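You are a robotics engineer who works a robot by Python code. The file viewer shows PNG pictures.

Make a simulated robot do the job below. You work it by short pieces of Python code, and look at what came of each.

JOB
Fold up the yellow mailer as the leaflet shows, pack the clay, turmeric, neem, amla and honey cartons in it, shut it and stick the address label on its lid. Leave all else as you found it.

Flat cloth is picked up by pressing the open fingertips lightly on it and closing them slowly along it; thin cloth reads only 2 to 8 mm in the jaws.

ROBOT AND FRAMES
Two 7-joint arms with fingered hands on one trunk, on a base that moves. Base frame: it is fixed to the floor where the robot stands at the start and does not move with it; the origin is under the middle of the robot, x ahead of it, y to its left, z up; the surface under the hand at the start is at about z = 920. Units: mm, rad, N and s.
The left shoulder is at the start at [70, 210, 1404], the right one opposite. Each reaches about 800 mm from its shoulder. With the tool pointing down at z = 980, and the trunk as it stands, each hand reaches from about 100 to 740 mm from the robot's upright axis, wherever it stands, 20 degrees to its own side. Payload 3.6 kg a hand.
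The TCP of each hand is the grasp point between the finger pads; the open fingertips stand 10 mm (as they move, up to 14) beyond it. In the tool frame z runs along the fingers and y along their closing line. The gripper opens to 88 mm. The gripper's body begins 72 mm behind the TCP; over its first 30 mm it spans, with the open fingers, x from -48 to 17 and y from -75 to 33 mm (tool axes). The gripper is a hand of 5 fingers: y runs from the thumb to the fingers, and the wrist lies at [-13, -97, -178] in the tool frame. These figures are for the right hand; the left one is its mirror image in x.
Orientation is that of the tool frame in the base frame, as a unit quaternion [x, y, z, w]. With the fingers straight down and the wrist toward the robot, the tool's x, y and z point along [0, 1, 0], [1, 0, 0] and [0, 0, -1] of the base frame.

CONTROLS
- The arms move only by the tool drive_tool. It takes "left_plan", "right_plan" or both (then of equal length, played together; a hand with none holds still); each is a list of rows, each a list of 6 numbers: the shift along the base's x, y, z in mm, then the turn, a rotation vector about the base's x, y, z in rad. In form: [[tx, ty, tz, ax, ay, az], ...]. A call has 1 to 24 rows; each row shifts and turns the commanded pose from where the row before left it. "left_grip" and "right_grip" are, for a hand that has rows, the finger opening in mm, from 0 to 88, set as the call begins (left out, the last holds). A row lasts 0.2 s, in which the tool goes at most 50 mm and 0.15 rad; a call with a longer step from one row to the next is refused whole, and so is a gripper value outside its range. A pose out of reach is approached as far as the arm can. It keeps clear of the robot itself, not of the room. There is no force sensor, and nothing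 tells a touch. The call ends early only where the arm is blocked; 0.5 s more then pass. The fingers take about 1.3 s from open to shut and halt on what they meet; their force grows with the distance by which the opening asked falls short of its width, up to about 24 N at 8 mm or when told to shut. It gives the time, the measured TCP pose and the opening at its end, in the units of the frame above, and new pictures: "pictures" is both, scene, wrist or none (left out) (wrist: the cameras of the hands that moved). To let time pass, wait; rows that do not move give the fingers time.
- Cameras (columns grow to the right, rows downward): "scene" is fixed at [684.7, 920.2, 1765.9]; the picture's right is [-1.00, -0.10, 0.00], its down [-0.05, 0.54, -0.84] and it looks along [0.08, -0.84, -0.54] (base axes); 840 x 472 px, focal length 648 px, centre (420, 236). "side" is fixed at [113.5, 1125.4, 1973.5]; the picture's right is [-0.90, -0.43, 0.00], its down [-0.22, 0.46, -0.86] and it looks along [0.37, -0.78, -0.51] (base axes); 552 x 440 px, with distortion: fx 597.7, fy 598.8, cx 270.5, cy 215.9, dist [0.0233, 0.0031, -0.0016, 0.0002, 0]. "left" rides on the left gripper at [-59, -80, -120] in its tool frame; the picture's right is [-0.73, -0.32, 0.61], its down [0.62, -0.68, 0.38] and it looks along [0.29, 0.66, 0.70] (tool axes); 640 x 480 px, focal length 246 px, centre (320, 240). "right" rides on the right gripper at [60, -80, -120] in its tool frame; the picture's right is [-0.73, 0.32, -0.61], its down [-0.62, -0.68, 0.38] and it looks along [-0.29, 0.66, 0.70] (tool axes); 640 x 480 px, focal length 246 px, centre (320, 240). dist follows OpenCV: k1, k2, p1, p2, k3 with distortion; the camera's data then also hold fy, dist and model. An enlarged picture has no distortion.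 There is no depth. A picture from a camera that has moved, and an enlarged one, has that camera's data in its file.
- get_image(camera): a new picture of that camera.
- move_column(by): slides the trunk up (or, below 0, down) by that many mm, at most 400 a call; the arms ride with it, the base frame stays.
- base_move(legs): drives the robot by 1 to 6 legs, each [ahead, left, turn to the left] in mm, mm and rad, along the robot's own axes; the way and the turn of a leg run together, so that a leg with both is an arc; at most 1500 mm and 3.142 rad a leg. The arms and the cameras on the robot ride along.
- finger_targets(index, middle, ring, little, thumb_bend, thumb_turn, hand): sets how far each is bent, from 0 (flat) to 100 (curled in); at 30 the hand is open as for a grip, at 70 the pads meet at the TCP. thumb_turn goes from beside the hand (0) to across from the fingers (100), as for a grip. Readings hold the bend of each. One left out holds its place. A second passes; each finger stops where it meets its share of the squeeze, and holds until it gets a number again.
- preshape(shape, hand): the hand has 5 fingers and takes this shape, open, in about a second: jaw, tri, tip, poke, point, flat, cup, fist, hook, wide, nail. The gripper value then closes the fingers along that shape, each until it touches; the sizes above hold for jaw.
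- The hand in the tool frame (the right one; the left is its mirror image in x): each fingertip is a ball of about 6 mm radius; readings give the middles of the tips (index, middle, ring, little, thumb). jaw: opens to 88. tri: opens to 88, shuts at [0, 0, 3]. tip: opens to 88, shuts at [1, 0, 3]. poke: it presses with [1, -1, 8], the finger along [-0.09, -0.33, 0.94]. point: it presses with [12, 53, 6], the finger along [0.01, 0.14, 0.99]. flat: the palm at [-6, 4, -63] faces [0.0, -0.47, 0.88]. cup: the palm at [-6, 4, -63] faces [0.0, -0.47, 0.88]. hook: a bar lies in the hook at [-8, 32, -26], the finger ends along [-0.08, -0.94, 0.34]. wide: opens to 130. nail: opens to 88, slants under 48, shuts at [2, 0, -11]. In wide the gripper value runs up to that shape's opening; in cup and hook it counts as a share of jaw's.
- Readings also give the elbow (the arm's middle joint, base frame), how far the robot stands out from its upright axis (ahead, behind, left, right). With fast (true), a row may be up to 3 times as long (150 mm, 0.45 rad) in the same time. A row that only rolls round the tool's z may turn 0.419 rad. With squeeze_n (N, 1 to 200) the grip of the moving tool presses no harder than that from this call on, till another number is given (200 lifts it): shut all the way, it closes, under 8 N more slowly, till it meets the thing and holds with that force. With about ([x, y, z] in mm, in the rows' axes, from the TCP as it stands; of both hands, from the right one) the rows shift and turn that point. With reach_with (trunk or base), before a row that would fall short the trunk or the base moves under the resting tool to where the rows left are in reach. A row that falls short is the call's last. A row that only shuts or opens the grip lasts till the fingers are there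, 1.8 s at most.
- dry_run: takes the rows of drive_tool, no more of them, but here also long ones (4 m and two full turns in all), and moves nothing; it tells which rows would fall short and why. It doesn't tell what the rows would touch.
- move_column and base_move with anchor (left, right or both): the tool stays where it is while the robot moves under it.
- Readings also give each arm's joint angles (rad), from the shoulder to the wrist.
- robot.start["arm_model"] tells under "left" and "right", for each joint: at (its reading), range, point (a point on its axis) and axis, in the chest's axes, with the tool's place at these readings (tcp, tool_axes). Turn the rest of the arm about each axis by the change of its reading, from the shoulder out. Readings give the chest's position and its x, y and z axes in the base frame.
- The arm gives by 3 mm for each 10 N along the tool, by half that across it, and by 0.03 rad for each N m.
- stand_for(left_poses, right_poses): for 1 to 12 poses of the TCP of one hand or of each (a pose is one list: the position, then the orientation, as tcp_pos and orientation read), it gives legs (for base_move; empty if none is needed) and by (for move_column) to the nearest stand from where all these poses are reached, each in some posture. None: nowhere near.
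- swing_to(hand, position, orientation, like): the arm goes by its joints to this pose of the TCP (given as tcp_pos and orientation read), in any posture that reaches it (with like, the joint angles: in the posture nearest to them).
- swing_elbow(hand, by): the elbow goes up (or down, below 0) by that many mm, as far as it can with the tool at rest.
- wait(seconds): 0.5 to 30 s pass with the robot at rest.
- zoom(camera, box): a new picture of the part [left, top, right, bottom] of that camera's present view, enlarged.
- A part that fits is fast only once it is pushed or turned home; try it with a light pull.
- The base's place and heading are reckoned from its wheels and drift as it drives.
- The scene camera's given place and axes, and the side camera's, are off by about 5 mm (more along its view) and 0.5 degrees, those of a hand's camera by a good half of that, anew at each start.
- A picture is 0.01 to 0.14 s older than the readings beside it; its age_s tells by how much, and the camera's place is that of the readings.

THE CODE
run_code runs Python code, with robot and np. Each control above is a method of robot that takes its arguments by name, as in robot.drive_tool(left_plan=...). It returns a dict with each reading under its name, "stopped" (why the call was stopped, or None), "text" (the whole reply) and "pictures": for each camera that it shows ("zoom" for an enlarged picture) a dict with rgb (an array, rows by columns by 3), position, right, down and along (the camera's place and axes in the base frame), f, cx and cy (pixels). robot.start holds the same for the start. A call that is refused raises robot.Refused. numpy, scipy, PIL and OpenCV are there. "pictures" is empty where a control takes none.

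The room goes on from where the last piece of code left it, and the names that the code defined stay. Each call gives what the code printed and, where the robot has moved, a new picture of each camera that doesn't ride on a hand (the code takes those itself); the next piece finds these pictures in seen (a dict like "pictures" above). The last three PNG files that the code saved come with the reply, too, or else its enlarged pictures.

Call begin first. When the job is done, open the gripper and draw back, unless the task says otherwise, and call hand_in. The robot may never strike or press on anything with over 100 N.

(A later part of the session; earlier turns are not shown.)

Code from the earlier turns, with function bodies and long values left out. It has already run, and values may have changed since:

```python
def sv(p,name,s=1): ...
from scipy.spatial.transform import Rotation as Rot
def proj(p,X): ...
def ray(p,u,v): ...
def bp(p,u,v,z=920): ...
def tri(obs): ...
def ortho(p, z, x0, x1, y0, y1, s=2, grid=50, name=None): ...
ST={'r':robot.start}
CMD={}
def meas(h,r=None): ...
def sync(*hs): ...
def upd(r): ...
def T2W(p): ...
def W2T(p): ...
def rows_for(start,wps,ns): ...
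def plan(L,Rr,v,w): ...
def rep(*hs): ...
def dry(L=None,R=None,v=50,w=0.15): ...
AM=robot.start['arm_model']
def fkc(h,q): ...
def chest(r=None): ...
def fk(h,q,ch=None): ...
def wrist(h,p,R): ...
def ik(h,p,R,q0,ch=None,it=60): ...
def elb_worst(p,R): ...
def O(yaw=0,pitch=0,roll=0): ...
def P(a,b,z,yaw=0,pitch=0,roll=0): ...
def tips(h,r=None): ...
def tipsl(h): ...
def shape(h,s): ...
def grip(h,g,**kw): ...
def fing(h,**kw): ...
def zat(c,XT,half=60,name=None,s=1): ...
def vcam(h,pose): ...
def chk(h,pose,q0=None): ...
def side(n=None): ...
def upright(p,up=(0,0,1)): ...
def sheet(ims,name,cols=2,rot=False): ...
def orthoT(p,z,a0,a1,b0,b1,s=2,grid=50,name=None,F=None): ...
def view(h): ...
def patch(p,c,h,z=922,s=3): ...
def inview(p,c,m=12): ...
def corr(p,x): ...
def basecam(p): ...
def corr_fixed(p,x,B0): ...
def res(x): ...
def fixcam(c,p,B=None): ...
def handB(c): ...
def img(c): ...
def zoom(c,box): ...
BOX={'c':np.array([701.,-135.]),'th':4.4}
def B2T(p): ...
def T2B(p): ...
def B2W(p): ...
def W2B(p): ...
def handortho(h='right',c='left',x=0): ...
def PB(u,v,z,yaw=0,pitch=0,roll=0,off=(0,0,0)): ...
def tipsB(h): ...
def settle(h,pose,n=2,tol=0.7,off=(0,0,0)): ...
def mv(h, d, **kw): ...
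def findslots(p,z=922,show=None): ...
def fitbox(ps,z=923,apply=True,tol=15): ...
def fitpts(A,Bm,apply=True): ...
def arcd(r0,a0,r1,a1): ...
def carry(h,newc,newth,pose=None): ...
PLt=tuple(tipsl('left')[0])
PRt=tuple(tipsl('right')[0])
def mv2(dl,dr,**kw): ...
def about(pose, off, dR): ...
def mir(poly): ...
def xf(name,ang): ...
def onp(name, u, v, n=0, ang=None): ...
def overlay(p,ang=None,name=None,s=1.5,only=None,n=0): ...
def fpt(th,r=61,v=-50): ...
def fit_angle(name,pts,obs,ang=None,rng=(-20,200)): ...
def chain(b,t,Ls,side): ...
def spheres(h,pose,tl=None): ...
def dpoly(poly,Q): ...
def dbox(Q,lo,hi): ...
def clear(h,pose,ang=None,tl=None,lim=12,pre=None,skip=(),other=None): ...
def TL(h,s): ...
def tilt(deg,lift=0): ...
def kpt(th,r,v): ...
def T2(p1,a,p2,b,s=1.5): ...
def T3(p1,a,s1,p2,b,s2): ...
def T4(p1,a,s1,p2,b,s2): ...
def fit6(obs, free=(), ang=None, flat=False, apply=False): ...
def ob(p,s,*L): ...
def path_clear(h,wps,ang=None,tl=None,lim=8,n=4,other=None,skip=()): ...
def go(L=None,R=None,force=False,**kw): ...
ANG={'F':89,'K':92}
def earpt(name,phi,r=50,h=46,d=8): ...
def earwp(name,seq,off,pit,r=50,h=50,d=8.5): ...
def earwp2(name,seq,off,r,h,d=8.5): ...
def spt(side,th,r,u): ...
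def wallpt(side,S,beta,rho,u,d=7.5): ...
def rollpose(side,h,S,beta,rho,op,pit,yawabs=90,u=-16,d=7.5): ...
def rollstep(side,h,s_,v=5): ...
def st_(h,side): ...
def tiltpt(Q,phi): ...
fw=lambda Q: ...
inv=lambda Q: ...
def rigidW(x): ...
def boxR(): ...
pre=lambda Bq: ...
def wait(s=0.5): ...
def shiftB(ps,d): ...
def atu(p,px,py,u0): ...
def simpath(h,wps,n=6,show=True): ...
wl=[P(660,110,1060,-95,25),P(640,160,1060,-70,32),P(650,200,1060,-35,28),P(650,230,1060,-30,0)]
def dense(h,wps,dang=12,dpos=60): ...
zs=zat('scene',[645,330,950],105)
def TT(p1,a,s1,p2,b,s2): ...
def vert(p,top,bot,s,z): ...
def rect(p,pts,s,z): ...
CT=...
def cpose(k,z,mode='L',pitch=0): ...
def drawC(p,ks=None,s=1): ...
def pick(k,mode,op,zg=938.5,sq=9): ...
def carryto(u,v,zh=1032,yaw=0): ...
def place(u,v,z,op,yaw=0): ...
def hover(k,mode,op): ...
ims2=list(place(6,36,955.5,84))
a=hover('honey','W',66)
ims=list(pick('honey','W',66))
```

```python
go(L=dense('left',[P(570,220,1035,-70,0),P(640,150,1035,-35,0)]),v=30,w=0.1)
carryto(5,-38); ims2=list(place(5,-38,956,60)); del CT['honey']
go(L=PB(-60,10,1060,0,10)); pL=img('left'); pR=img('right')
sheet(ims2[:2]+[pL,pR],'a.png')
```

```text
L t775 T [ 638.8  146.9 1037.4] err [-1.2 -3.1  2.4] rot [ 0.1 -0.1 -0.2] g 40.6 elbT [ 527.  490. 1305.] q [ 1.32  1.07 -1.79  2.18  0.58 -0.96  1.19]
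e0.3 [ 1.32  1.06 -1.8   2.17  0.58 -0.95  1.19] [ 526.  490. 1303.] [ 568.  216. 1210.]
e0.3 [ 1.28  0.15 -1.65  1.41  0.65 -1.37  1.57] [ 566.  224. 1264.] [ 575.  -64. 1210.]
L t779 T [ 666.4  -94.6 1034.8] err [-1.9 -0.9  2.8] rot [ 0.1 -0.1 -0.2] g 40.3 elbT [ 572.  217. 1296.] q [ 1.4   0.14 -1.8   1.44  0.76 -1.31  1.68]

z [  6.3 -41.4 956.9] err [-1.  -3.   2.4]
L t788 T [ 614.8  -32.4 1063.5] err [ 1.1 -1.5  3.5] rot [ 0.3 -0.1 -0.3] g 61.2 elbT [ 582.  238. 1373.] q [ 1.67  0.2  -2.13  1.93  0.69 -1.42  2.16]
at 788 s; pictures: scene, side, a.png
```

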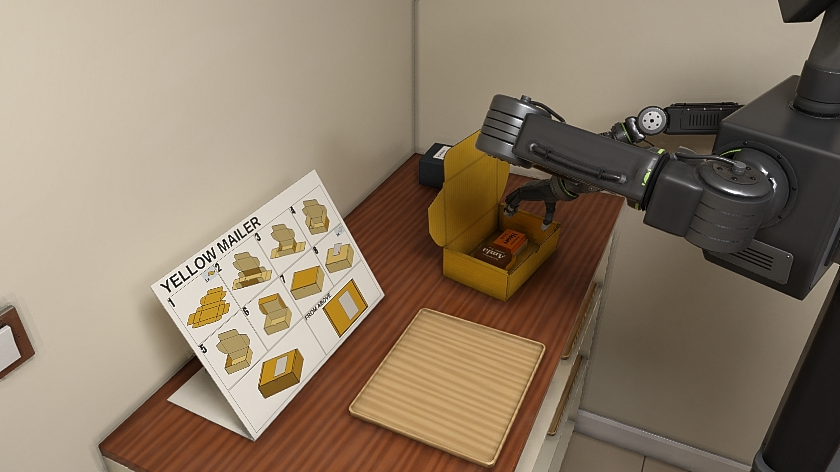

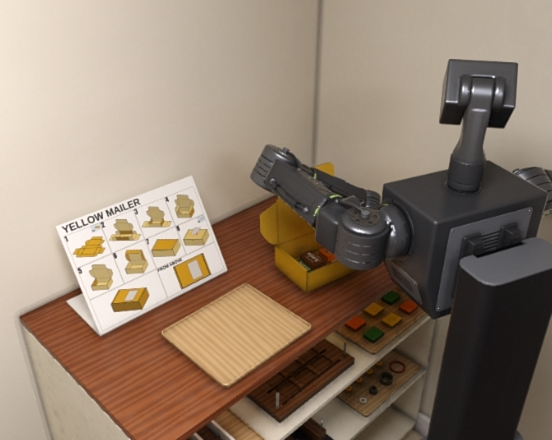

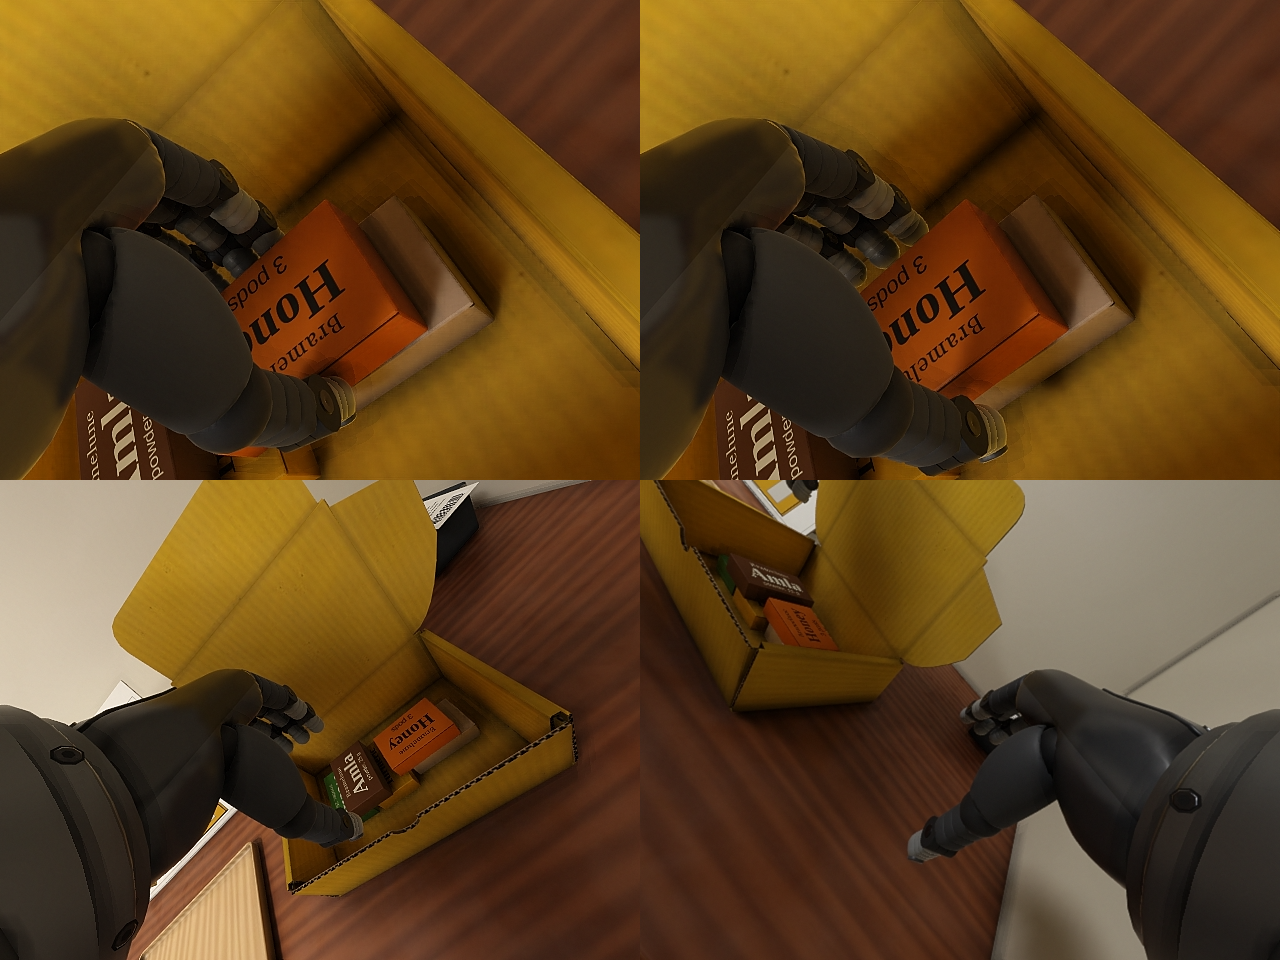

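```python
wl=[PB(-110,150,1090,-15,25),PB(-110,250,1100,-35,40)]; simpath('left',wl); go(L=dense('left',wl))
pL=zat('left',B2T([60,0,1070]),150); zs=zat('scene',B2T([40,0,1060]),165); pR=img('right')
sv(zs,'a.png',1.7); sv(pL,'b.png',2); sv(pR,'c.png',2)
```

```text
e14.3 [ 0.79  0.99 -1.43  2.49 -0.17 -1.39  1.46] [ 495.  486. 1225.] [ 448.  197. 1210.]
e14.3 [ 0.41  1.57 -1.22  2.38 -1.08 -0.58  2.2 ] [ 405.  588. 1336.] [ 484.  357. 1174.]
Traceback (most recent call last):
  File "code140", line 1, in <module>
    wl=[PB(-110,150,1090,-15,25),PB(-110,250,1100,-35,40)]; simpath('left',wl); go(L=dense('left',wl))
                                                                                ~~^^^^^^^^^^^^^^^^^^^^
  File "code62", line 11, in go
    raise RuntimeError('precheck %s e%.1f elb%s wr%s q%s at %s'%(h,e,eb.round(0),wr.round(0),q.round(2),W2T(p).round(0)))
RuntimeError: precheck left e5.5 elb[ 581.  291. 1434.] wr[ 465.  132. 1217.] q[ 1.91  0.34 -2.51  2.33  0.3  -1.39  2.45] at [ 598.   67. 1080.]
at 788 s; pictures: none, as the robot has not moved
```

```python
wl=[PB(-50,120,1070,-20,12),PB(-60,230,1080,-45,25)]; assert simpath('left',wl)<2; go(L=dense('left',wl))
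pL=zat('left',B2T([60,0,1070]),170); zs=zat('scene',B2T([40,0,1060]),165); pR=img('right')
sv(zs,'a.png',1.7); sv(pL,'b.png',2); sv(pR,'c.png',2)
```

```text
e0.0 [ 1.83  0.66 -2.37  2.19  0.3  -1.02  1.97] [ 578.  382. 1402.] [ 536.  153. 1224.]
e0.2 [ 1.84  1.33 -2.47  2.18 -0.49 -0.26  1.87] [ 470.  550. 1361.] [ 571.  327. 1200.]
L t791 T [ 652.2  182.5 1081.2] err [-1.2 -3.1  1.2] rot [ 0.2 -0.4 -0.1] g 61.2 elbT [ 456.  561. 1337.] q [ 1.66  1.4  -2.22  2.21 -0.14 -0.24  1.48]
at 791 s; pictures: scene, side, a.png, b.png, c.png
```

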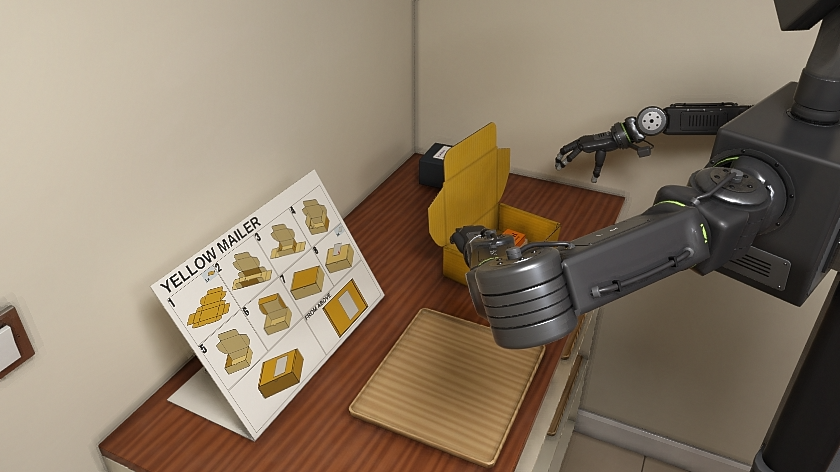

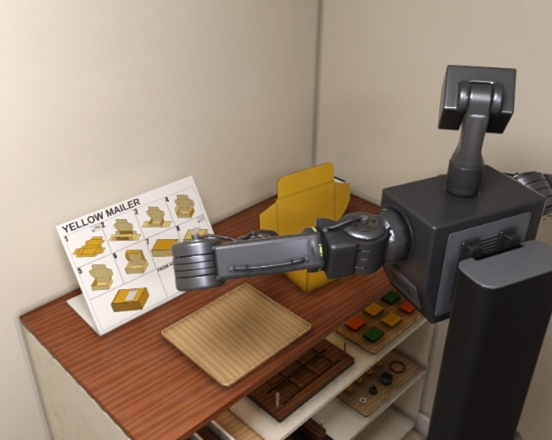

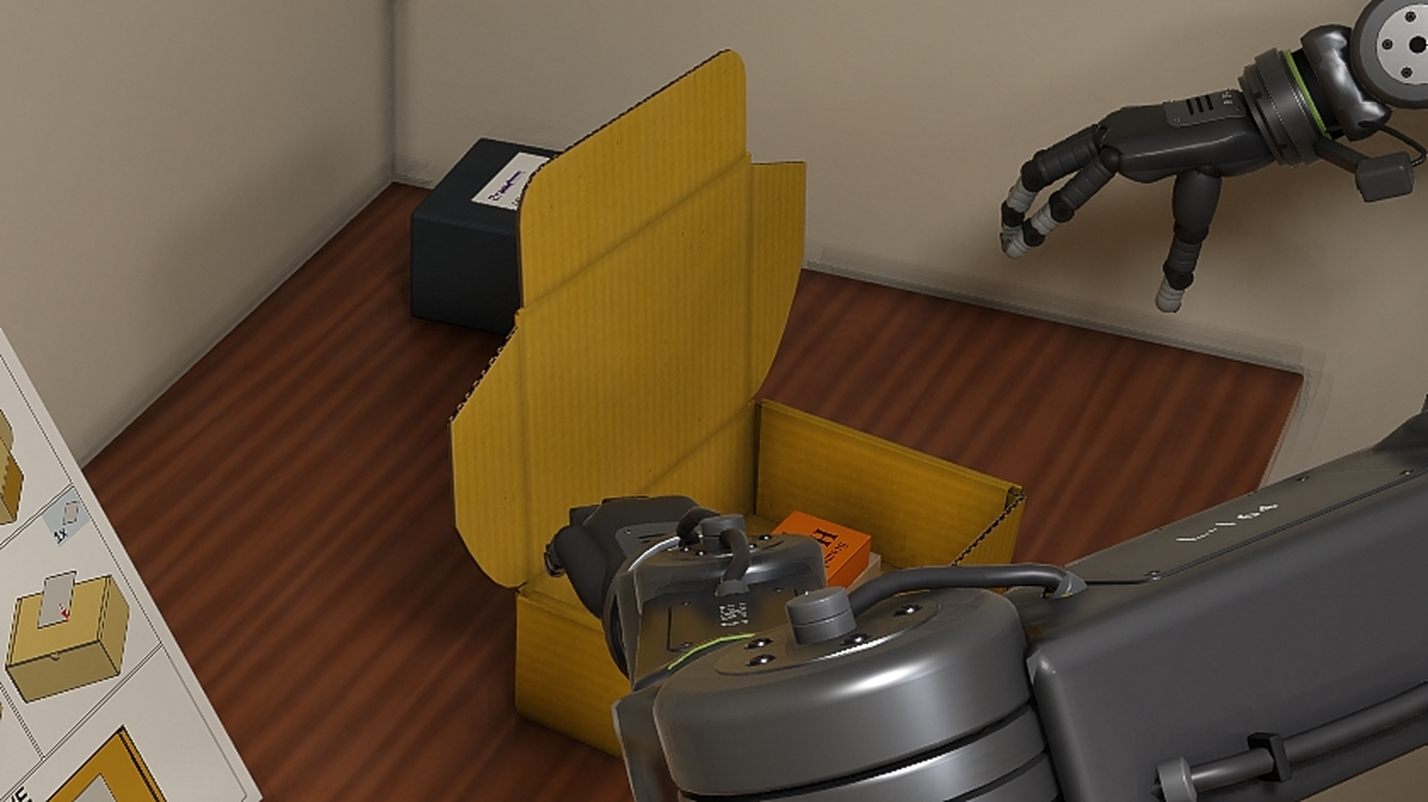

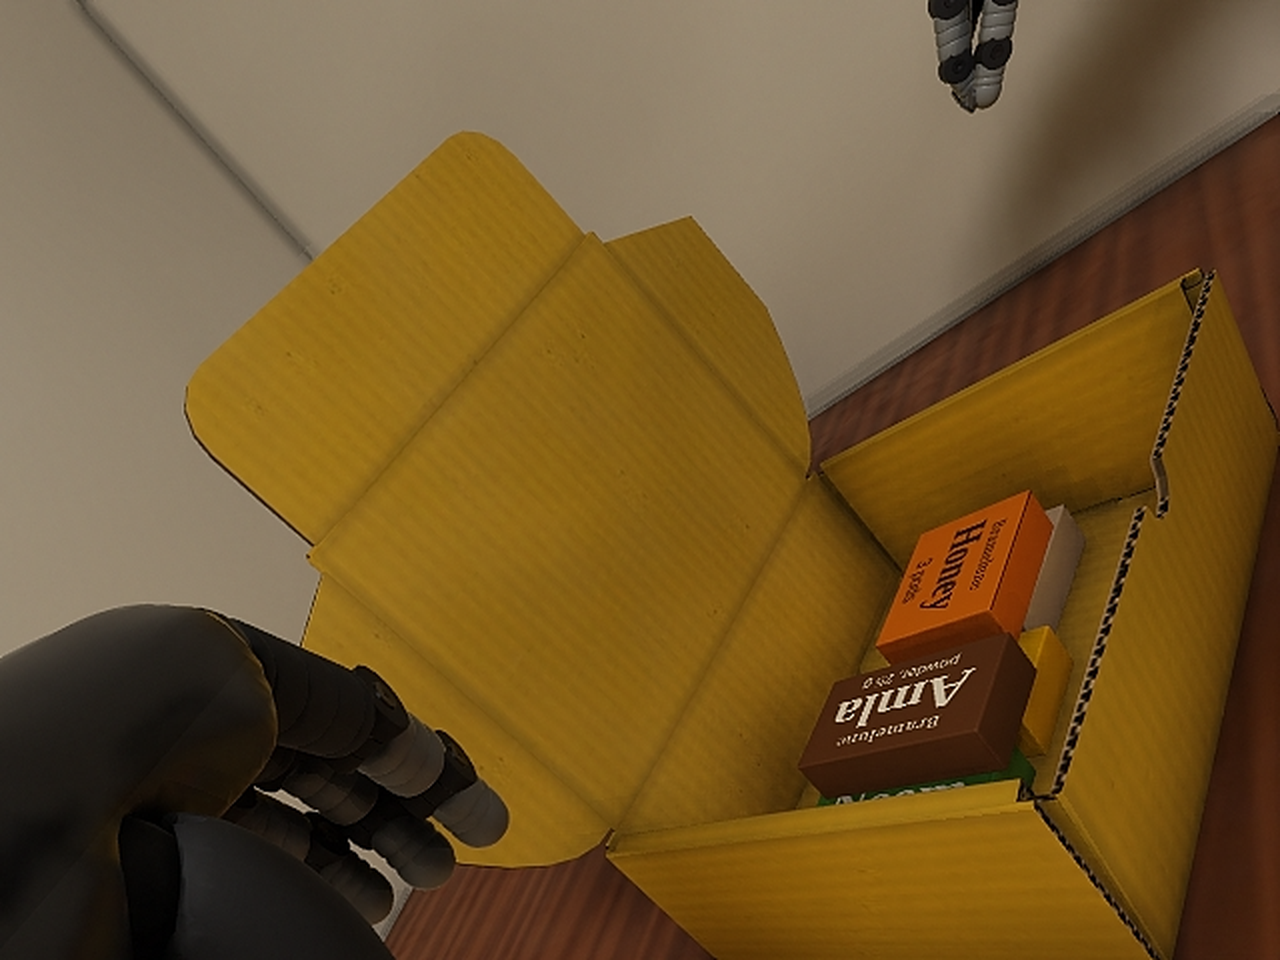

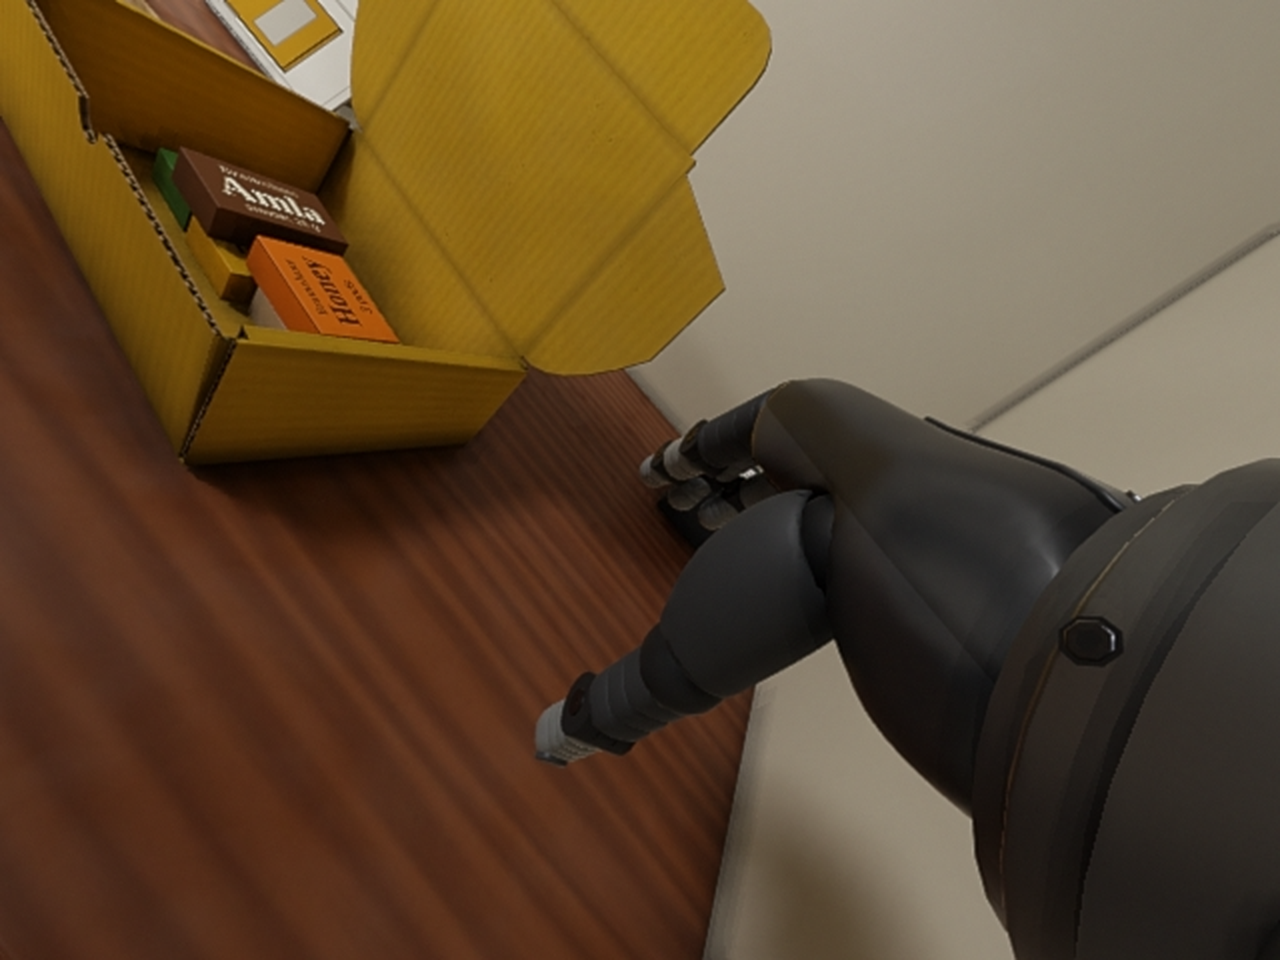

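```python
def TM(*a):
    X,e=tri([(p,x/s,y/s) for p,s,(x,y) in a]); return W2B(X).round(1),e
S_=lambda x,y:(zs,1.7,(x,y)); L_=lambda x,y:(pL,2,(x,y)); R_=lambda x,y:(pR,2,(x,y))
print('lidTR',TM(S_(750,152),L_(594,233),R_(695,160)))
print('lidTL',TM(S_(516,313),L_(308,555)))
print('wingR top',TM(S_(805,163),L_(691,217),R_(723,289)))
print('wingR low',TM(S_(803,262),L_(767,305),R_(653,358)))
print('hingeR',TM(S_(753,402),L_(809,478),R_(522,359)))
print('hingeL',TM(S_(520,589),L_(612,831),R_(356,126)))
print('sideR back top',TM(S_(762,403),L_(821,466)),'front R top',TM(S_(1025,495),L_(1212,272),R_(228,338)))
print('front L top',TM(L_(1058,797),R_(20,-20)) if False else '')
def atuB(p,s,x,y,u0): return atu(p,x/s,y/s,u0)
for u0 in (84,88): print(u0,[atuB(pL,2,x_,y_,u0).tolist() for x_,y_ in ((300,268),(400,178))],[atuB(zs,1.7,x_,y_,u0).tolist() for x_,y_ in ((600,129),(700,63),(452,422),(456,527))])
print(W2B(bp(pL,1058/2,797/2,992)).round(1),W2B(bp(pL,1141/2,508/2,992)).round(1),W2B(bp(pL,1156/2,458/2,992)).round(1),W2B(bp(pL,1035/2,800/2,993)).round(1),W2B(bp(pL,609/2,856/2,993)).round(1))
```

```text
lidTR (array([  88.8, -106.1, 1141.9]), [1.0, 1.0, 0.4])
lidTL (array([  90.2,  107.8, 1142.3]), [0.0, 0.0])
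wingR top (array([  88.2, -167.6, 1112.5]), [0.6, 0.5, 0.8])
wingR low (array([  83.8, -167.2, 1058.1]), [3.0, 0.8, 2.3])
hingeR (array([  78.1, -108.5,  994.6]), [1.7, 1.7, 0.4])
hingeL (array([ 78.4, 112.5, 994.9]), [2.0, 2.2, 1.1])
sideR back top (array([  72.1, -110.1,  996. ]), [0.3, 0.3]) front R top (array([ -81.4, -115.7,  991.6]), [0.9, 0.4, 0.9])
front L top 
84 [[84.0, 32.1, 1205.4], [84.0, -31.9, 1205.3]] [[84.0, 50.4, 1216.1], [84.0, -39.7, 1217.3], [84.0, 168.0, 1114.4], [84.0, 163.7, 1055.0]]
88 [[88.0, 28.6, 1206.2], [88.0, -36.3, 1206.0]] [[88.0, 43.8, 1212.5], [88.0, -46.8, 1213.7], [88.0, 162.3, 1110.2], [88.0, 157.9, 1050.4]]
[-81.8 117.6 992. ] [-81.3  11.8 992. ] [-81.4 -11.1 992. ] [-77.3 118.5 993. ] [ 76.6 120.3 993. ]
at 791 s; pictures: none, as the robot has not moved
```

```python
ANG.update(K=89,lid=-3.3,F=86.3,tuck=0,wL=0,wR=0)
def A(al=None,tk=None,w=None):
    a=dict(ANG)
    if al is not None: a['lid']=al+90-a['K']
    if tk is not None: a['tuck']=tk
    if w is not None: a['wL']=a['wR']=w
    return a
def tuckpt(al,tk,s=54,n=0,v=0): return onp('tuck',298+s,v,n,A(al,tk))
def wingpt(side,al,w,x=113,s=44,n=-7.5): sg=1 if side=='L' else -1; return onp('w'+side,148+x,sg*(108+s),n,A(al,None,w))
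print(tuckpt(-4.3,0,66),onp('lid',298,0,0,A(-4.3)),wingpt('L',-4.3,0),wingpt('L',0,97),wingpt('L',62,97))
TP=[(-4.3,0,12),(6,4,20),(10,12,27),(10,25,35),(10,45,48),(8,70,63),(6,90,75),(5,100,80)]
for h,yw in (('right',5),('left',-10)):
    W=[PB(*(tuckpt(-4.3,0)+[-5,0,45]),yw,12,off=(0,0,3))]+[PB(*tuckpt(al,tk),yw,pt,off=(0,0,3)) for al,tk,pt in TP]
    print(h); simpath(h,W,n=8)
print(PLt,PRt)
for h,side,off,sg in (('right','R',PRt,-1),('left','L',PLt,1)):
  for yw,pt in ((90,40),(70,40)):
    W=[PB(*wingpt(side,al,w),-sg*yw,pt,off=off) for al,w in ((0,0),(0,45),(0,97),(62,97))]
    print(h,yw,pt); simpath(h,W,n=10)
```

```text
[  94.43    0.   1207.88] [  89.49    0.   1142.07] [  94.19  152.   1104.61] [  33.65  110.08 1105.49] [ -42.47  110.08 1006.17]
right
e0.2 [ 1.42  0.27 -1.19  1.45  0.73 -1.31  0.85] [ 407. -243. 1312.] [ 625.  -67. 1398.]
e0.2 [ 1.34  0.27 -1.22  1.44  0.67 -1.24  0.88] [ 403. -242. 1290.] [ 630.  -68. 1353.]
e0.2 [ 1.27  0.39 -1.25  1.75  0.48 -1.27  1.05] [ 378. -271. 1269.] [ 570.  -59. 1332.]
e0.2 [ 1.2   0.45 -1.28  1.9   0.29 -1.28  1.16] [ 361. -283. 1252.] [ 534.  -54. 1307.]
e0.2 [ 1.13  0.49 -1.31  1.99  0.06 -1.25  1.25] [ 345. -290. 1233.] [ 508.  -51. 1277.]
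e0.3 [ 0.99  0.53 -1.37  2.04 -0.35 -1.19  1.41] [ 320. -292. 1200.] [ 479.  -47. 1220.]
e0.3 [ 0.85  0.52 -1.43  1.94 -0.85 -1.13  1.66] [ 299. -282. 1167.] [ 470.  -45. 1148.]
e0.3 [ 0.79  0.48 -1.48  1.75 -1.23 -1.15  1.92] [ 296. -267. 1149.] [ 480.  -47. 1089.]
e0.3 [ 0.78  0.44 -1.5   1.64 -1.36 -1.19  2.04] [ 300. -257. 1144.] [ 489.  -48. 1064.]
left
e0.1 [ 2.02  0.27 -2.05  1.5   1.15 -0.99  1.45] [ 565.  265. 1467.] [ 638.   -9. 1398.]
e0.1 [ 1.94  0.25 -2.09  1.49  1.05 -0.95  1.52] [ 573.  259. 1444.] [ 643.  -10. 1353.]
e0.3 [ 1.97  0.29 -2.11  1.76  0.78 -1.09  1.83] [ 572.  271. 1452.] [ 584.    4. 1332.]
e0.3 [ 1.96  0.28 -2.14  1.89  0.59 -1.23  2.  ] [ 573.  269. 1447.] [ 549.   13. 1308.]
e0.3 [ 1.92  0.26 -2.18  1.96  0.4  -1.37  2.14] [ 576.  261. 1436.] [ 525.   20. 1277.]
e31.4 [ 2.09  0.01 -2.48  1.97  0.36 -1.38  2.53] [ 541.  199. 1479.] [ 516.   24. 1245.]
e97.4 [ 1.96  0.01 -2.48  1.8   0.18 -1.38  2.53] [ 555.  194. 1442.] [ 543.    8. 1216.]
e119.1 [ 0.56  0.33 -1.22  1.72 -1.33 -1.19  1.68] [ 467.  319. 1100.] [ 497.   28. 1089.]
e119.1 [ 0.57  0.32 -1.25  1.61 -1.46 -1.22  1.81] [ 468.  314. 1100.] [ 505.   26. 1064.]
(np.float64(-12.4), np.float64(53.2), np.float64(0.1)) (np.float64(12.7), np.float64(53.5), np.float64(-1.1))
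right 90 40
e109.5 [ 1.24  0.39 -1.51  0.33  2.83 -1.37 -1.94] [ 374. -269. 1255.] [ 617. -406. 1166.]
e109.5 [ 1.24  0.33 -1.55  0.33  2.83 -1.37 -1.93] [ 385. -252. 1252.] [ 635. -372. 1159.]
e109.5 [ 1.23  0.29 -1.55  0.33  2.83 -1.37 -1.92] [ 391. -240. 1247.] [ 645. -348. 1150.]
e109.5 [ 1.03  0.31 -1.55  0.33  2.83 -1.37 -2.11] [ 363. -237. 1193.] [ 592. -342. 1044.]
right 70 40
e29.5 [ 1.19  0.44 -1.38  0.43  2.79 -1.27 -1.84] [ 362. -279. 1245.] [ 610. -404. 1154.]
e29.5 [ 1.18  0.43 -1.41  0.36  2.84 -1.39 -1.87] [ 363. -275. 1242.] [ 602. -413. 1144.]
e29.5 [ 1.13  0.61 -1.41  0.84  2.84 -1.11 -1.81] [ 320. -315. 1239.] [ 590. -376. 1144.]
e29.5 [ 0.86  0.71 -1.34  1.    2.84 -1.04 -2.01] [ 264. -324. 1190.] [ 515. -362. 1045.]
left 90 40
e4.9 [ 1.25  0.56 -1.75  0.5   0.    1.39  1.19] [ 576.  349. 1256.] [ 843.  303. 1147.]
e4.9 [ 1.27  0.73 -1.75  0.86 -0.01  1.2   1.18] [ 567.  399. 1268.] [ 815.  302. 1145.]
e4.9 [ 1.27  0.76 -1.76  1.06 -0.01  1.05  1.18] [ 565.  410. 1271.] [ 790.  272. 1145.]
e4.9 [ 1.03  0.82 -1.73  1.2   0.03  0.93  0.93] [ 537.  434. 1225.] [ 715.  286. 1046.]
left 70 40
e0.2 [ 0.98  0.9  -1.27  1.21 -0.3   0.74  1.39] [ 530.  455. 1236.] [ 769.  313. 1145.]
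e0.2 [ 0.92  0.99 -1.26  1.41 -0.29  0.63  1.38] [ 515.  480. 1238.] [ 735.  311. 1145.]
e0.2 [ 0.92  0.98 -1.29  1.53 -0.31  0.5   1.4 ] [ 514.  479. 1236.] [ 710.  281. 1145.]
e0.2 [ 0.52  0.96 -1.12  1.58 -0.21  0.47  1.05] [ 467.  492. 1183.] [ 635.  295. 1046.]
at 791 s; pictures: none, as the robot has not moved
```

```python
def fingO(h,psi,out,fwd):
    # index finger (point shape) leaning 'out' deg to its own side and 'fwd' deg toward the robot; psi = inward heading of the hand
    sg=1 if h=='left' else -1; R=O(BOX['th']-sg*psi,-8,0); d0=R.apply([-sg*0.01,0.14,0.99]); d0/=np.linalg.norm(d0)
    d=boxR().apply([np.tan(np.radians(fwd)),-sg*np.tan(np.radians(out)),-1]); d/=np.linalg.norm(d)
    ax=np.cross(d0,d); return Rot.from_rotvec(ax/np.linalg.norm(ax)*np.arccos(d0@d))*R
def fpose(h,Q,R): return (B2W(Q)-R.apply(PLt if h=='left' else PRt),R)
def evalpath(h,W,q=None,ch=None,n=5,start=None):
    p,R=start or CMD[h]; q=np.array(ST['r'][h+'_joint angles'] if q is None else q); lo,hi=np.array(AM[h]['range']).T; worst=0; mg=9; eb=1e3; wb=1e3; m6=9
    for i,(t,Q) in enumerate(W):
        m=n*(3 if i==0 else 1)
        for s in np.arange(1,m+1)/m:
            q,e,pts=ik(h,p+(t-p)*s,Rot.from_rotvec((Q*R.inv()).as_rotvec()*s)*R,q,ch)
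            if i>0 or s==1: worst=max(worst,e); mg=min(mg,(q-lo).min(),(hi-q).min()); eb=min(eb,W2T(pts[3])[1]); wb=min(wb,W2T(pts[5])[1]); m6=min(m6,abs(q[5]))
        p,R=t,Q
    return 'e%.0f margin%.2f |q6|min%.2f elb%.0f wr%.0f q%s'%(worst,mg,m6,eb,wb,q.round(1))
WP=((0,0),(0,30),(0,60),(0,97),(30,97),(62,97))
for h,side in (('right','R'),('left','L')):
  for psi in (0,25,50,70):
    for out,fwd in ((25,5),):
        R=fingO(h,psi,out,fwd); W=[fpose(h,wingpt(side,al,w),R) for al,w in WP]
        print(h,psi,out,fwd,evalpath(h,W)); print('     ',' / '.join(clear(h,w_,A(al,62,w),tl=TL(h,'point'),lim=7) for w_,(al,w) in zip(W,WP)))
```

```text
right 0 25 5 e0 margin0.39 |q6|min0.80 elb-357 wr-291 q[ 0.7  0.9 -1.1  1.9  0.9 -0.8  0.9]
      wR:idxT=-1 / wR:idxT=-1 / wR:idxT=-0 / wR:idxT=-0 / wR:idxT=-0 / TR:idxT=5 IR:idxT=5 wR:idxT=0
right 25 25 5 e0 margin0.45 |q6|min0.63 elb-361 wr-341 q[ 0.7  0.9 -1.1  1.8  1.4 -0.6  0. ]
      wR:idxT=-0 / wR:idxT=-0 / wR:idxT=-0 / wR:idxT=0 / wR:idxT=0 / TR:idxT=5 IR:idxT=5 wR:idxT=0
right 50 25 5 e0 margin0.22 |q6|min0.83 elb-347 wr-381 q[ 0.7  0.8 -0.9  1.5  1.8 -0.8 -0.8]
      wR:idxT=0 / wR:idxT=0 / wR:idxT=0 / wR:idxT=0 / wR:idxT=0 / TR:idxT=5 IR:idxT=5 wR:idxT=0
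right 70 25 5 e13 margin0.02 |q6|min0.77 elb-352 wr-398 q[ 1.3  0.8 -1.9  1.3  2.8 -0.8 -1.7]
      wR:idxT=1 / wR:idxT=1 / wR:idxT=0 / wR:idxT=-0 / wR:idxT=0 / TR:idxT=5 IR:idxT=5 wR:idx2=0
left 0 25 5 e0 margin0.24 |q6|min0.51 elb433 wr176 q[ 1.5  0.9 -2.2  2.2  0.3 -0.9  2.3]
      wL:idxT=-0 / wL:idxT=-0 / wL:idxT=-0 / wL:idxT=0 / wL:idxT=0 / TL:idxT=6 IL:idxT=6 wL:idxT=0
left 25 25 5 e0 margin0.02 |q6|min0.09 elb437 wr217 q[ 1.3  1.  -2.   2.1  0.2 -0.5  1.7]
      wL:idxT=-0 / wL:idxT=0 / wL:idxT=0 / wL:idxT=0 / wL:idxT=0 / TL:idxT=6 IL:idxT=6 wL:idxT=0
left 50 25 5 e0 margin0.02 |q6|min0.01 elb429 wr243 q[ 1.5  1.  -2.2  1.9 -0.  -0.1  1.6]
      wL:idxT=0 / wL:idxT=0 / wL:idxT=0 / wL:idxT=0 / wL:idxT=0 / TL:idxT=6 IL:idxT=6 wL:idxT=0
left 70 25 5 e0 margin0.14 |q6|min0.19 elb416 wr249 q[ 1.5  0.9 -2.2  1.8  0.   0.2  1.3]
      wL:idxT=0 / wL:idxT=0 / wL:idxT=0 / wL:idxT=0 / wL:idxT=0 / TL:idxT=6 IL:idxT=6 wL:idx2=-0
at 791 s; pictures: none, as the robot has not moved
```

```python
shape('right','tip'); grip('right',34); print(tipsl('right'))
TO=(1,0,3)
g0=PB(*tuckpt(-4.3,0,53),5,12,off=TO); hv=shiftB(g0,[-4,0,38])
wr=[PB(-30,-190,1150,20,20),PB(20,-70,1245,10,15),hv]; simpath('right',wr); path_clear('right',wr,lim=20,other=(CMD['left'],))
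go(R=dense('right',wr)); settle('right',hv)
print(clear('right',g0,lim=8))
sheet([overlay(img('right'),s=1,only=['lid','tuck']),overlay(zat('left',tuckpt(-4.3,0,53)*0+B2T(tuckpt(-4.3,0,53)),90),s=1,only=['lid','tuck']),zat('scene',B2T(tuckpt(-4.3,0,66)),50)],'a.png')
```

```text
[[ -0.4  22.2   3.4]
 [ -7.2  -3.2 -38.6]
 [-20.8  -6.1 -46.3]
 [-30.8  -6.9 -52.3]
 [  0.1 -22.8   2.9]]
e0.0 [ 0.81  1.03 -0.85  2.    0.91 -0.8   0.41] [ 189. -374. 1242.] [ 460. -271. 1284.]
e0.0 [ 1.29  0.6  -1.07  1.87  0.78 -1.32  0.81] [ 336. -319. 1287.] [ 538. -135. 1392.]
e0.0 [ 1.37  0.26 -1.15  1.45  0.69 -1.32  0.83] [ 406. -240. 1300.] [ 626.  -69. 1390.]
0  | e0.0 q[ 0.86  1.05 -0.91  2.    0.91 -0.78  0.43] elb[ 189. -377. 1249.] wr[ 460. -271. 1284.]
1  | e0.0 q[ 1.46  0.65 -1.29  1.87  0.85 -1.2   0.92] elb[ 330. -331. 1327.] wr[ 538. -136. 1392.]
2  | e0.0 q[ 1.39  0.27 -1.17  1.45  0.71 -1.31  0.84] elb[ 406. -242. 1305.] wr[ 626.  -69. 1390.]
R t798 T [ 759.2  -70.9 1234.4] err [ 1.  -2.3 -1.5] rot [-0.   0.2  0.2] g 34.4 elbT [ 401. -251. 1325.] q [ 1.44  0.3  -1.27  1.46  0.76 -1.26  0.9 ]
at 800 s; pictures: scene, side, a.png
```

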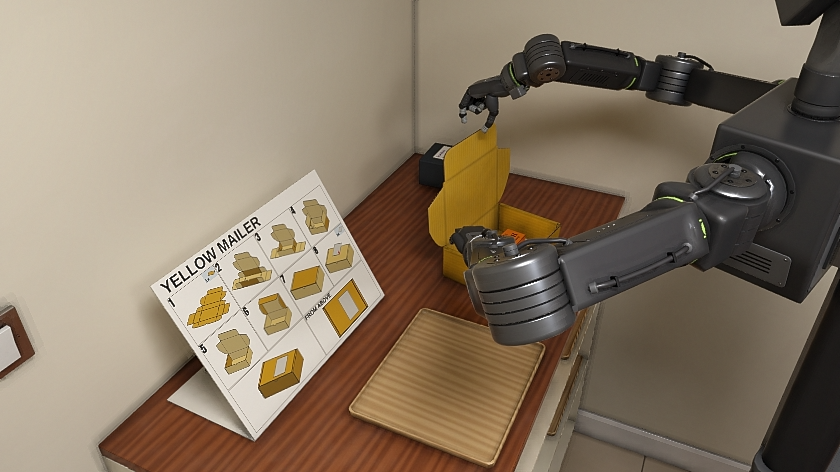

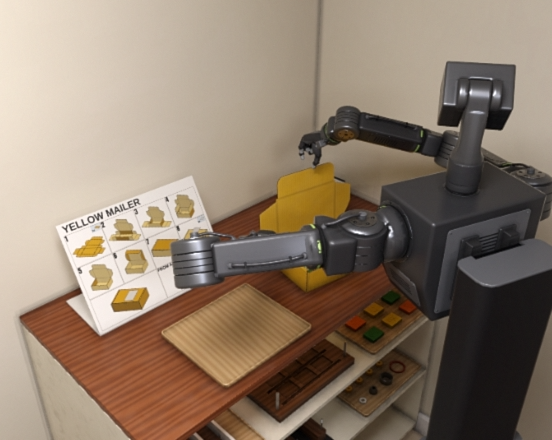

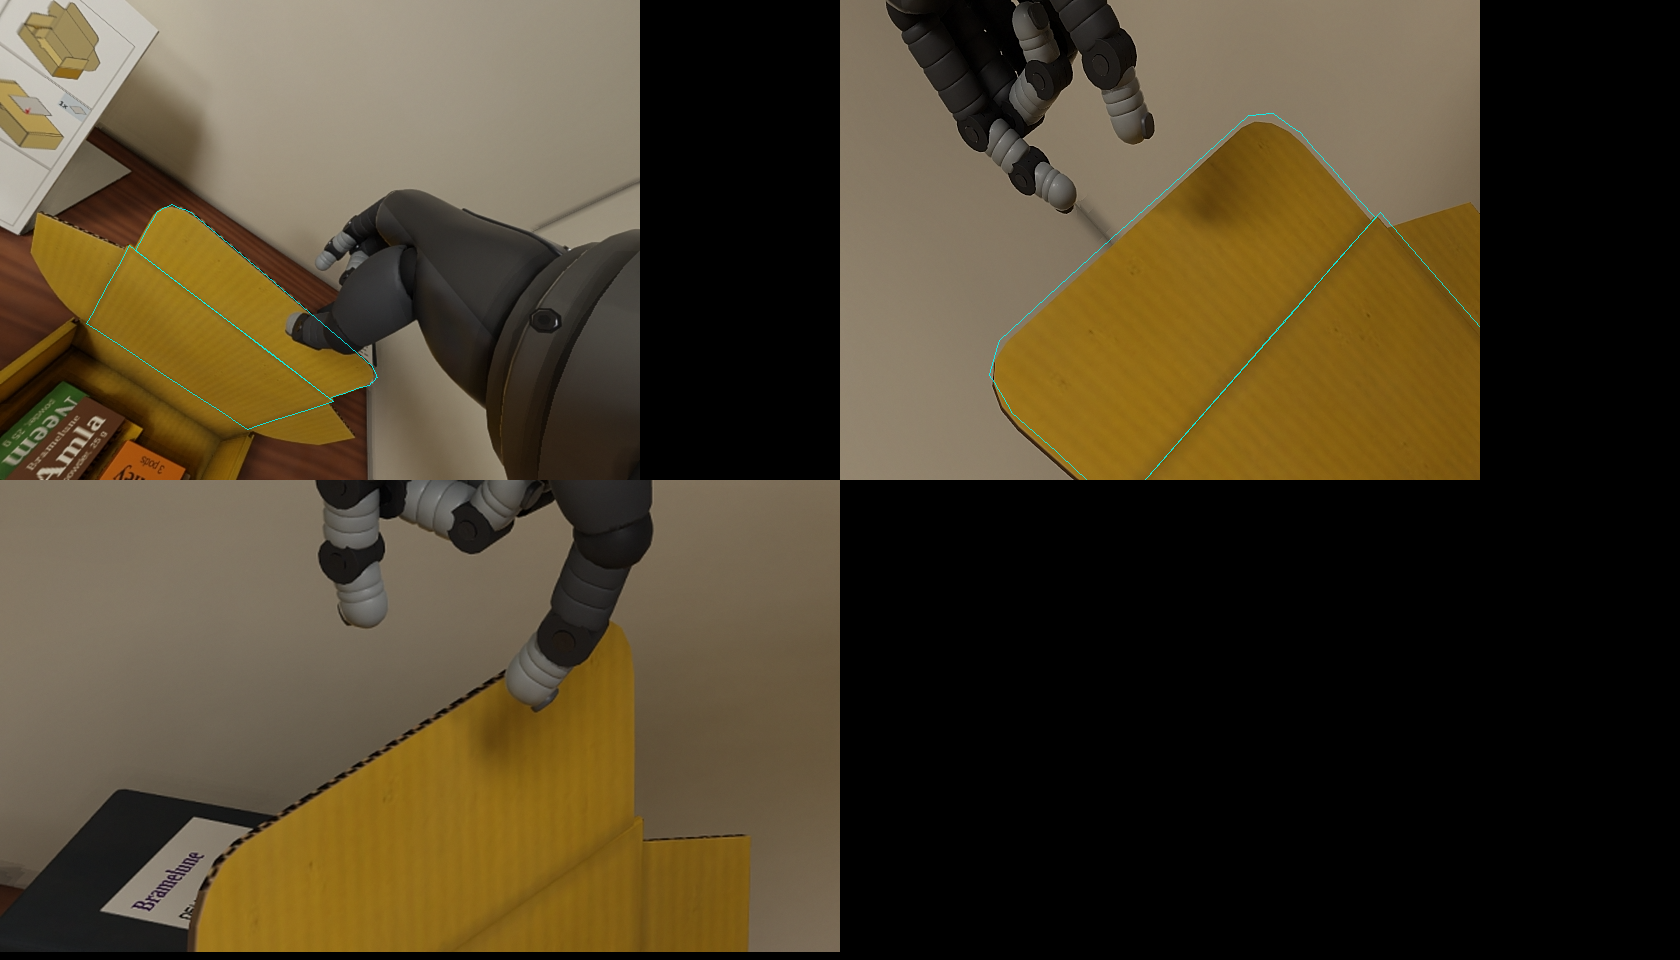

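```python
SG=52
g0=PB(*tuckpt(-4.3,0,SG),3,12,off=TO); offW=CMD['right'][0]-meas('right')[0]
go(R=(g0[0]+offW,g0[1]),v=12,quiet=True); settle('right',g0); offW=CMD['right'][0]-meas('right')[0]; print(offW.round(1))
grip('right',0,squeeze_n=18); wait(); print(ST['r']['right_grip_width'],tipsB('right')[[0,4]].round(1))
a=zat('scene',B2T(tuckpt(0,20,40)),60)
def tk(al,t,pt): p,R=PB(*tuckpt(al,t,SG),3,pt,off=TO); return (p+offW,R)
go(R=[tk(*x_) for x_ in TP[1:5]],v=7,w=0.05); wait()
ANG.update(A(10,45))
sheet([a,overlay(zat('scene',B2T([30,0,1070]),150),s=1,only=['lid','tuck','base']),overlay(img('left'),s=1,only=['lid','tuck','base']),img('right')],'a.png')
```

```text
[ 1.7  2.5 -0.2]
0.0 [[  97.2   -1.2 1194. ]
 [  88.2   -3.4 1193.2]]
R t810 T [ 674.   -53.1 1180.4] err [-4.8 -2.1  8.5] rot [-0.  -0.4  0. ] g 0.0 elbT [ 332. -296. 1230.] q [ 1.08  0.52 -1.5   2.03 -0.36 -1.27  1.52]
at 810 s; pictures: scene, side, a.png
```

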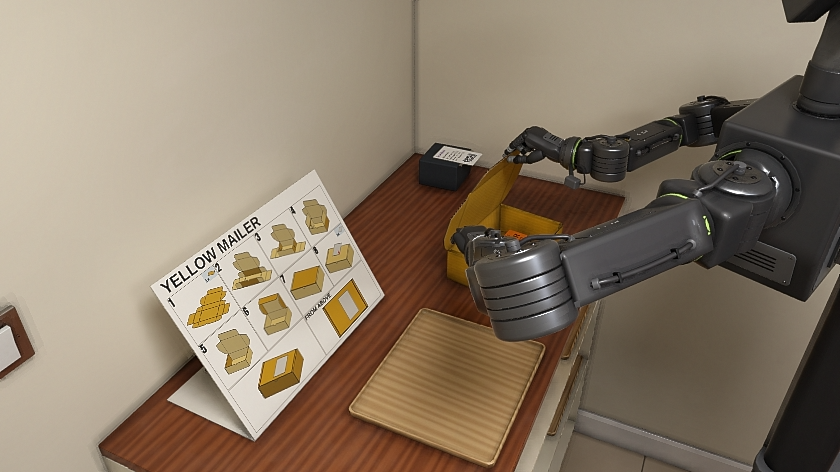

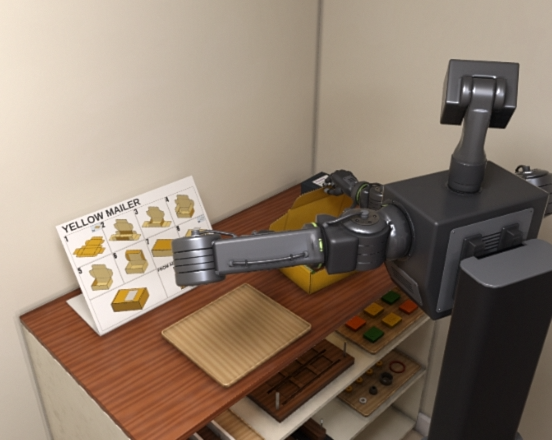

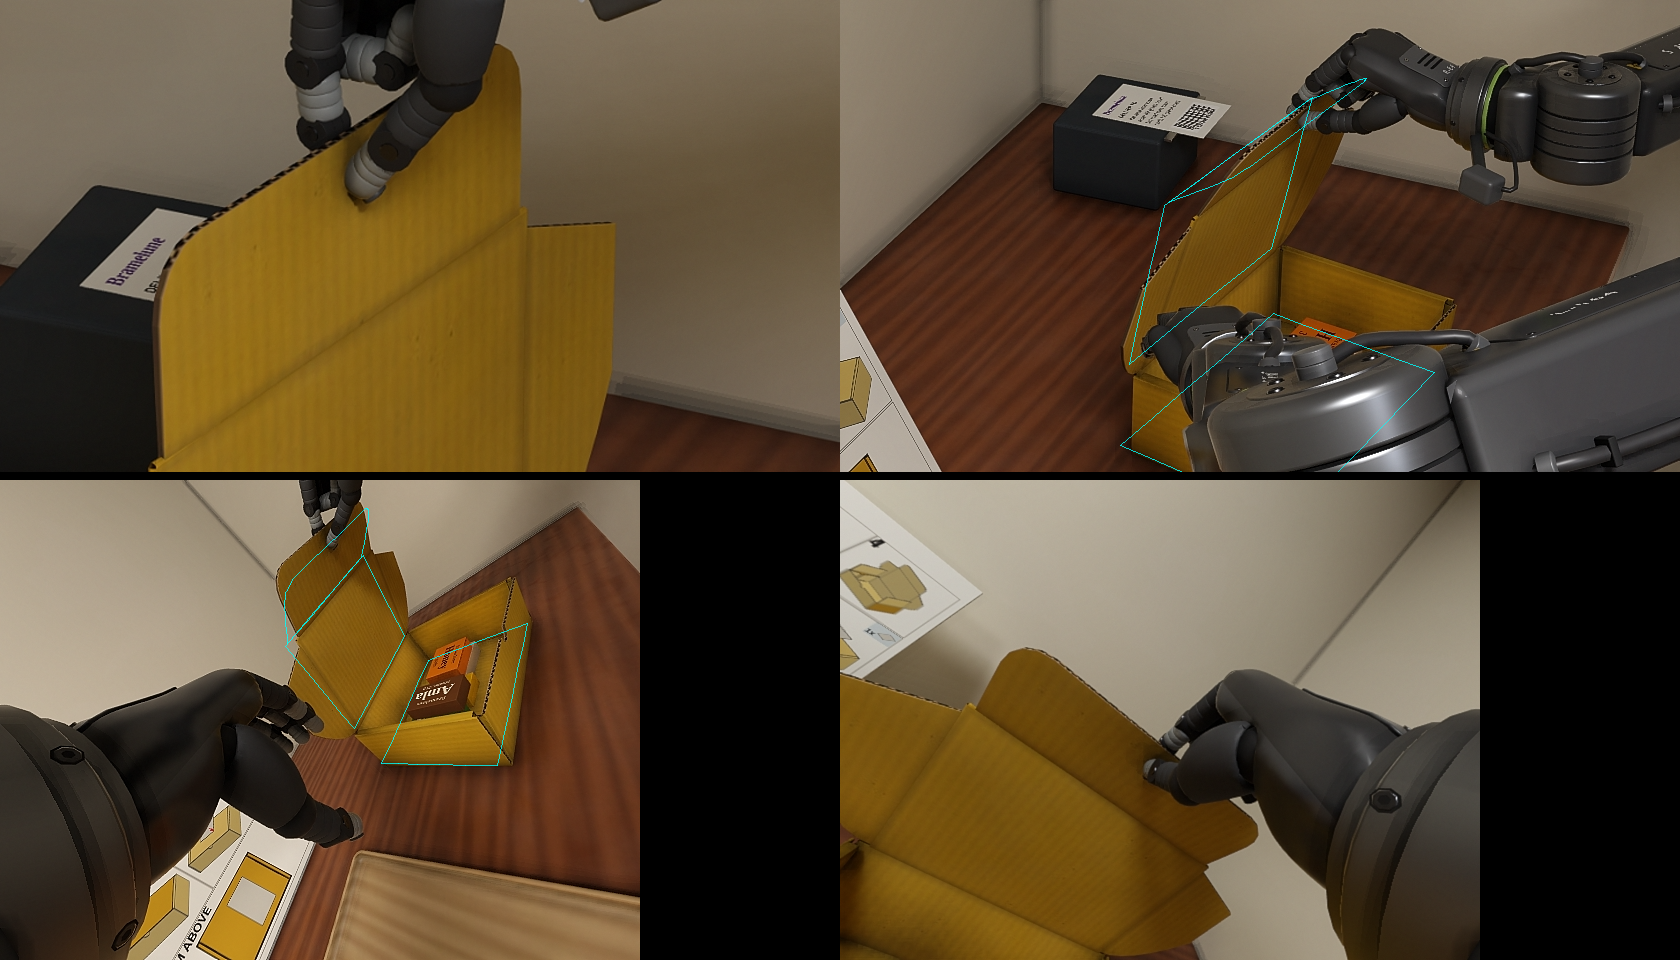

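```python
zs=zat('scene',B2T([30,0,1080]),120); pL=zat('left',B2T([30,0,1080]),150); pR=img('right')
sv(zs,'a.png',1.5); sv(pL,'b.png',1.5); sv(pR,'c.png',1.5); print(tipsB('right').round(1)); print(tipsl('right'))
```

```text
[[  11.2   -0.3 1184.2]
 [ -34.4  -10.4 1211. ]
 [ -39.3  -24.6 1213.9]
 [ -42.5  -34.2 1218. ]
 [   2.6   -0.7 1178.3]]
[[  0.3   8.2   3.3]
 [ -7.3  -2.4 -49. ]
 [-21.2  -4.  -55.2]
 [-30.6  -3.4 -60.6]
 [  0.3  -2.    0.8]]
at 810 s; pictures: a.png, b.png, c.png
```

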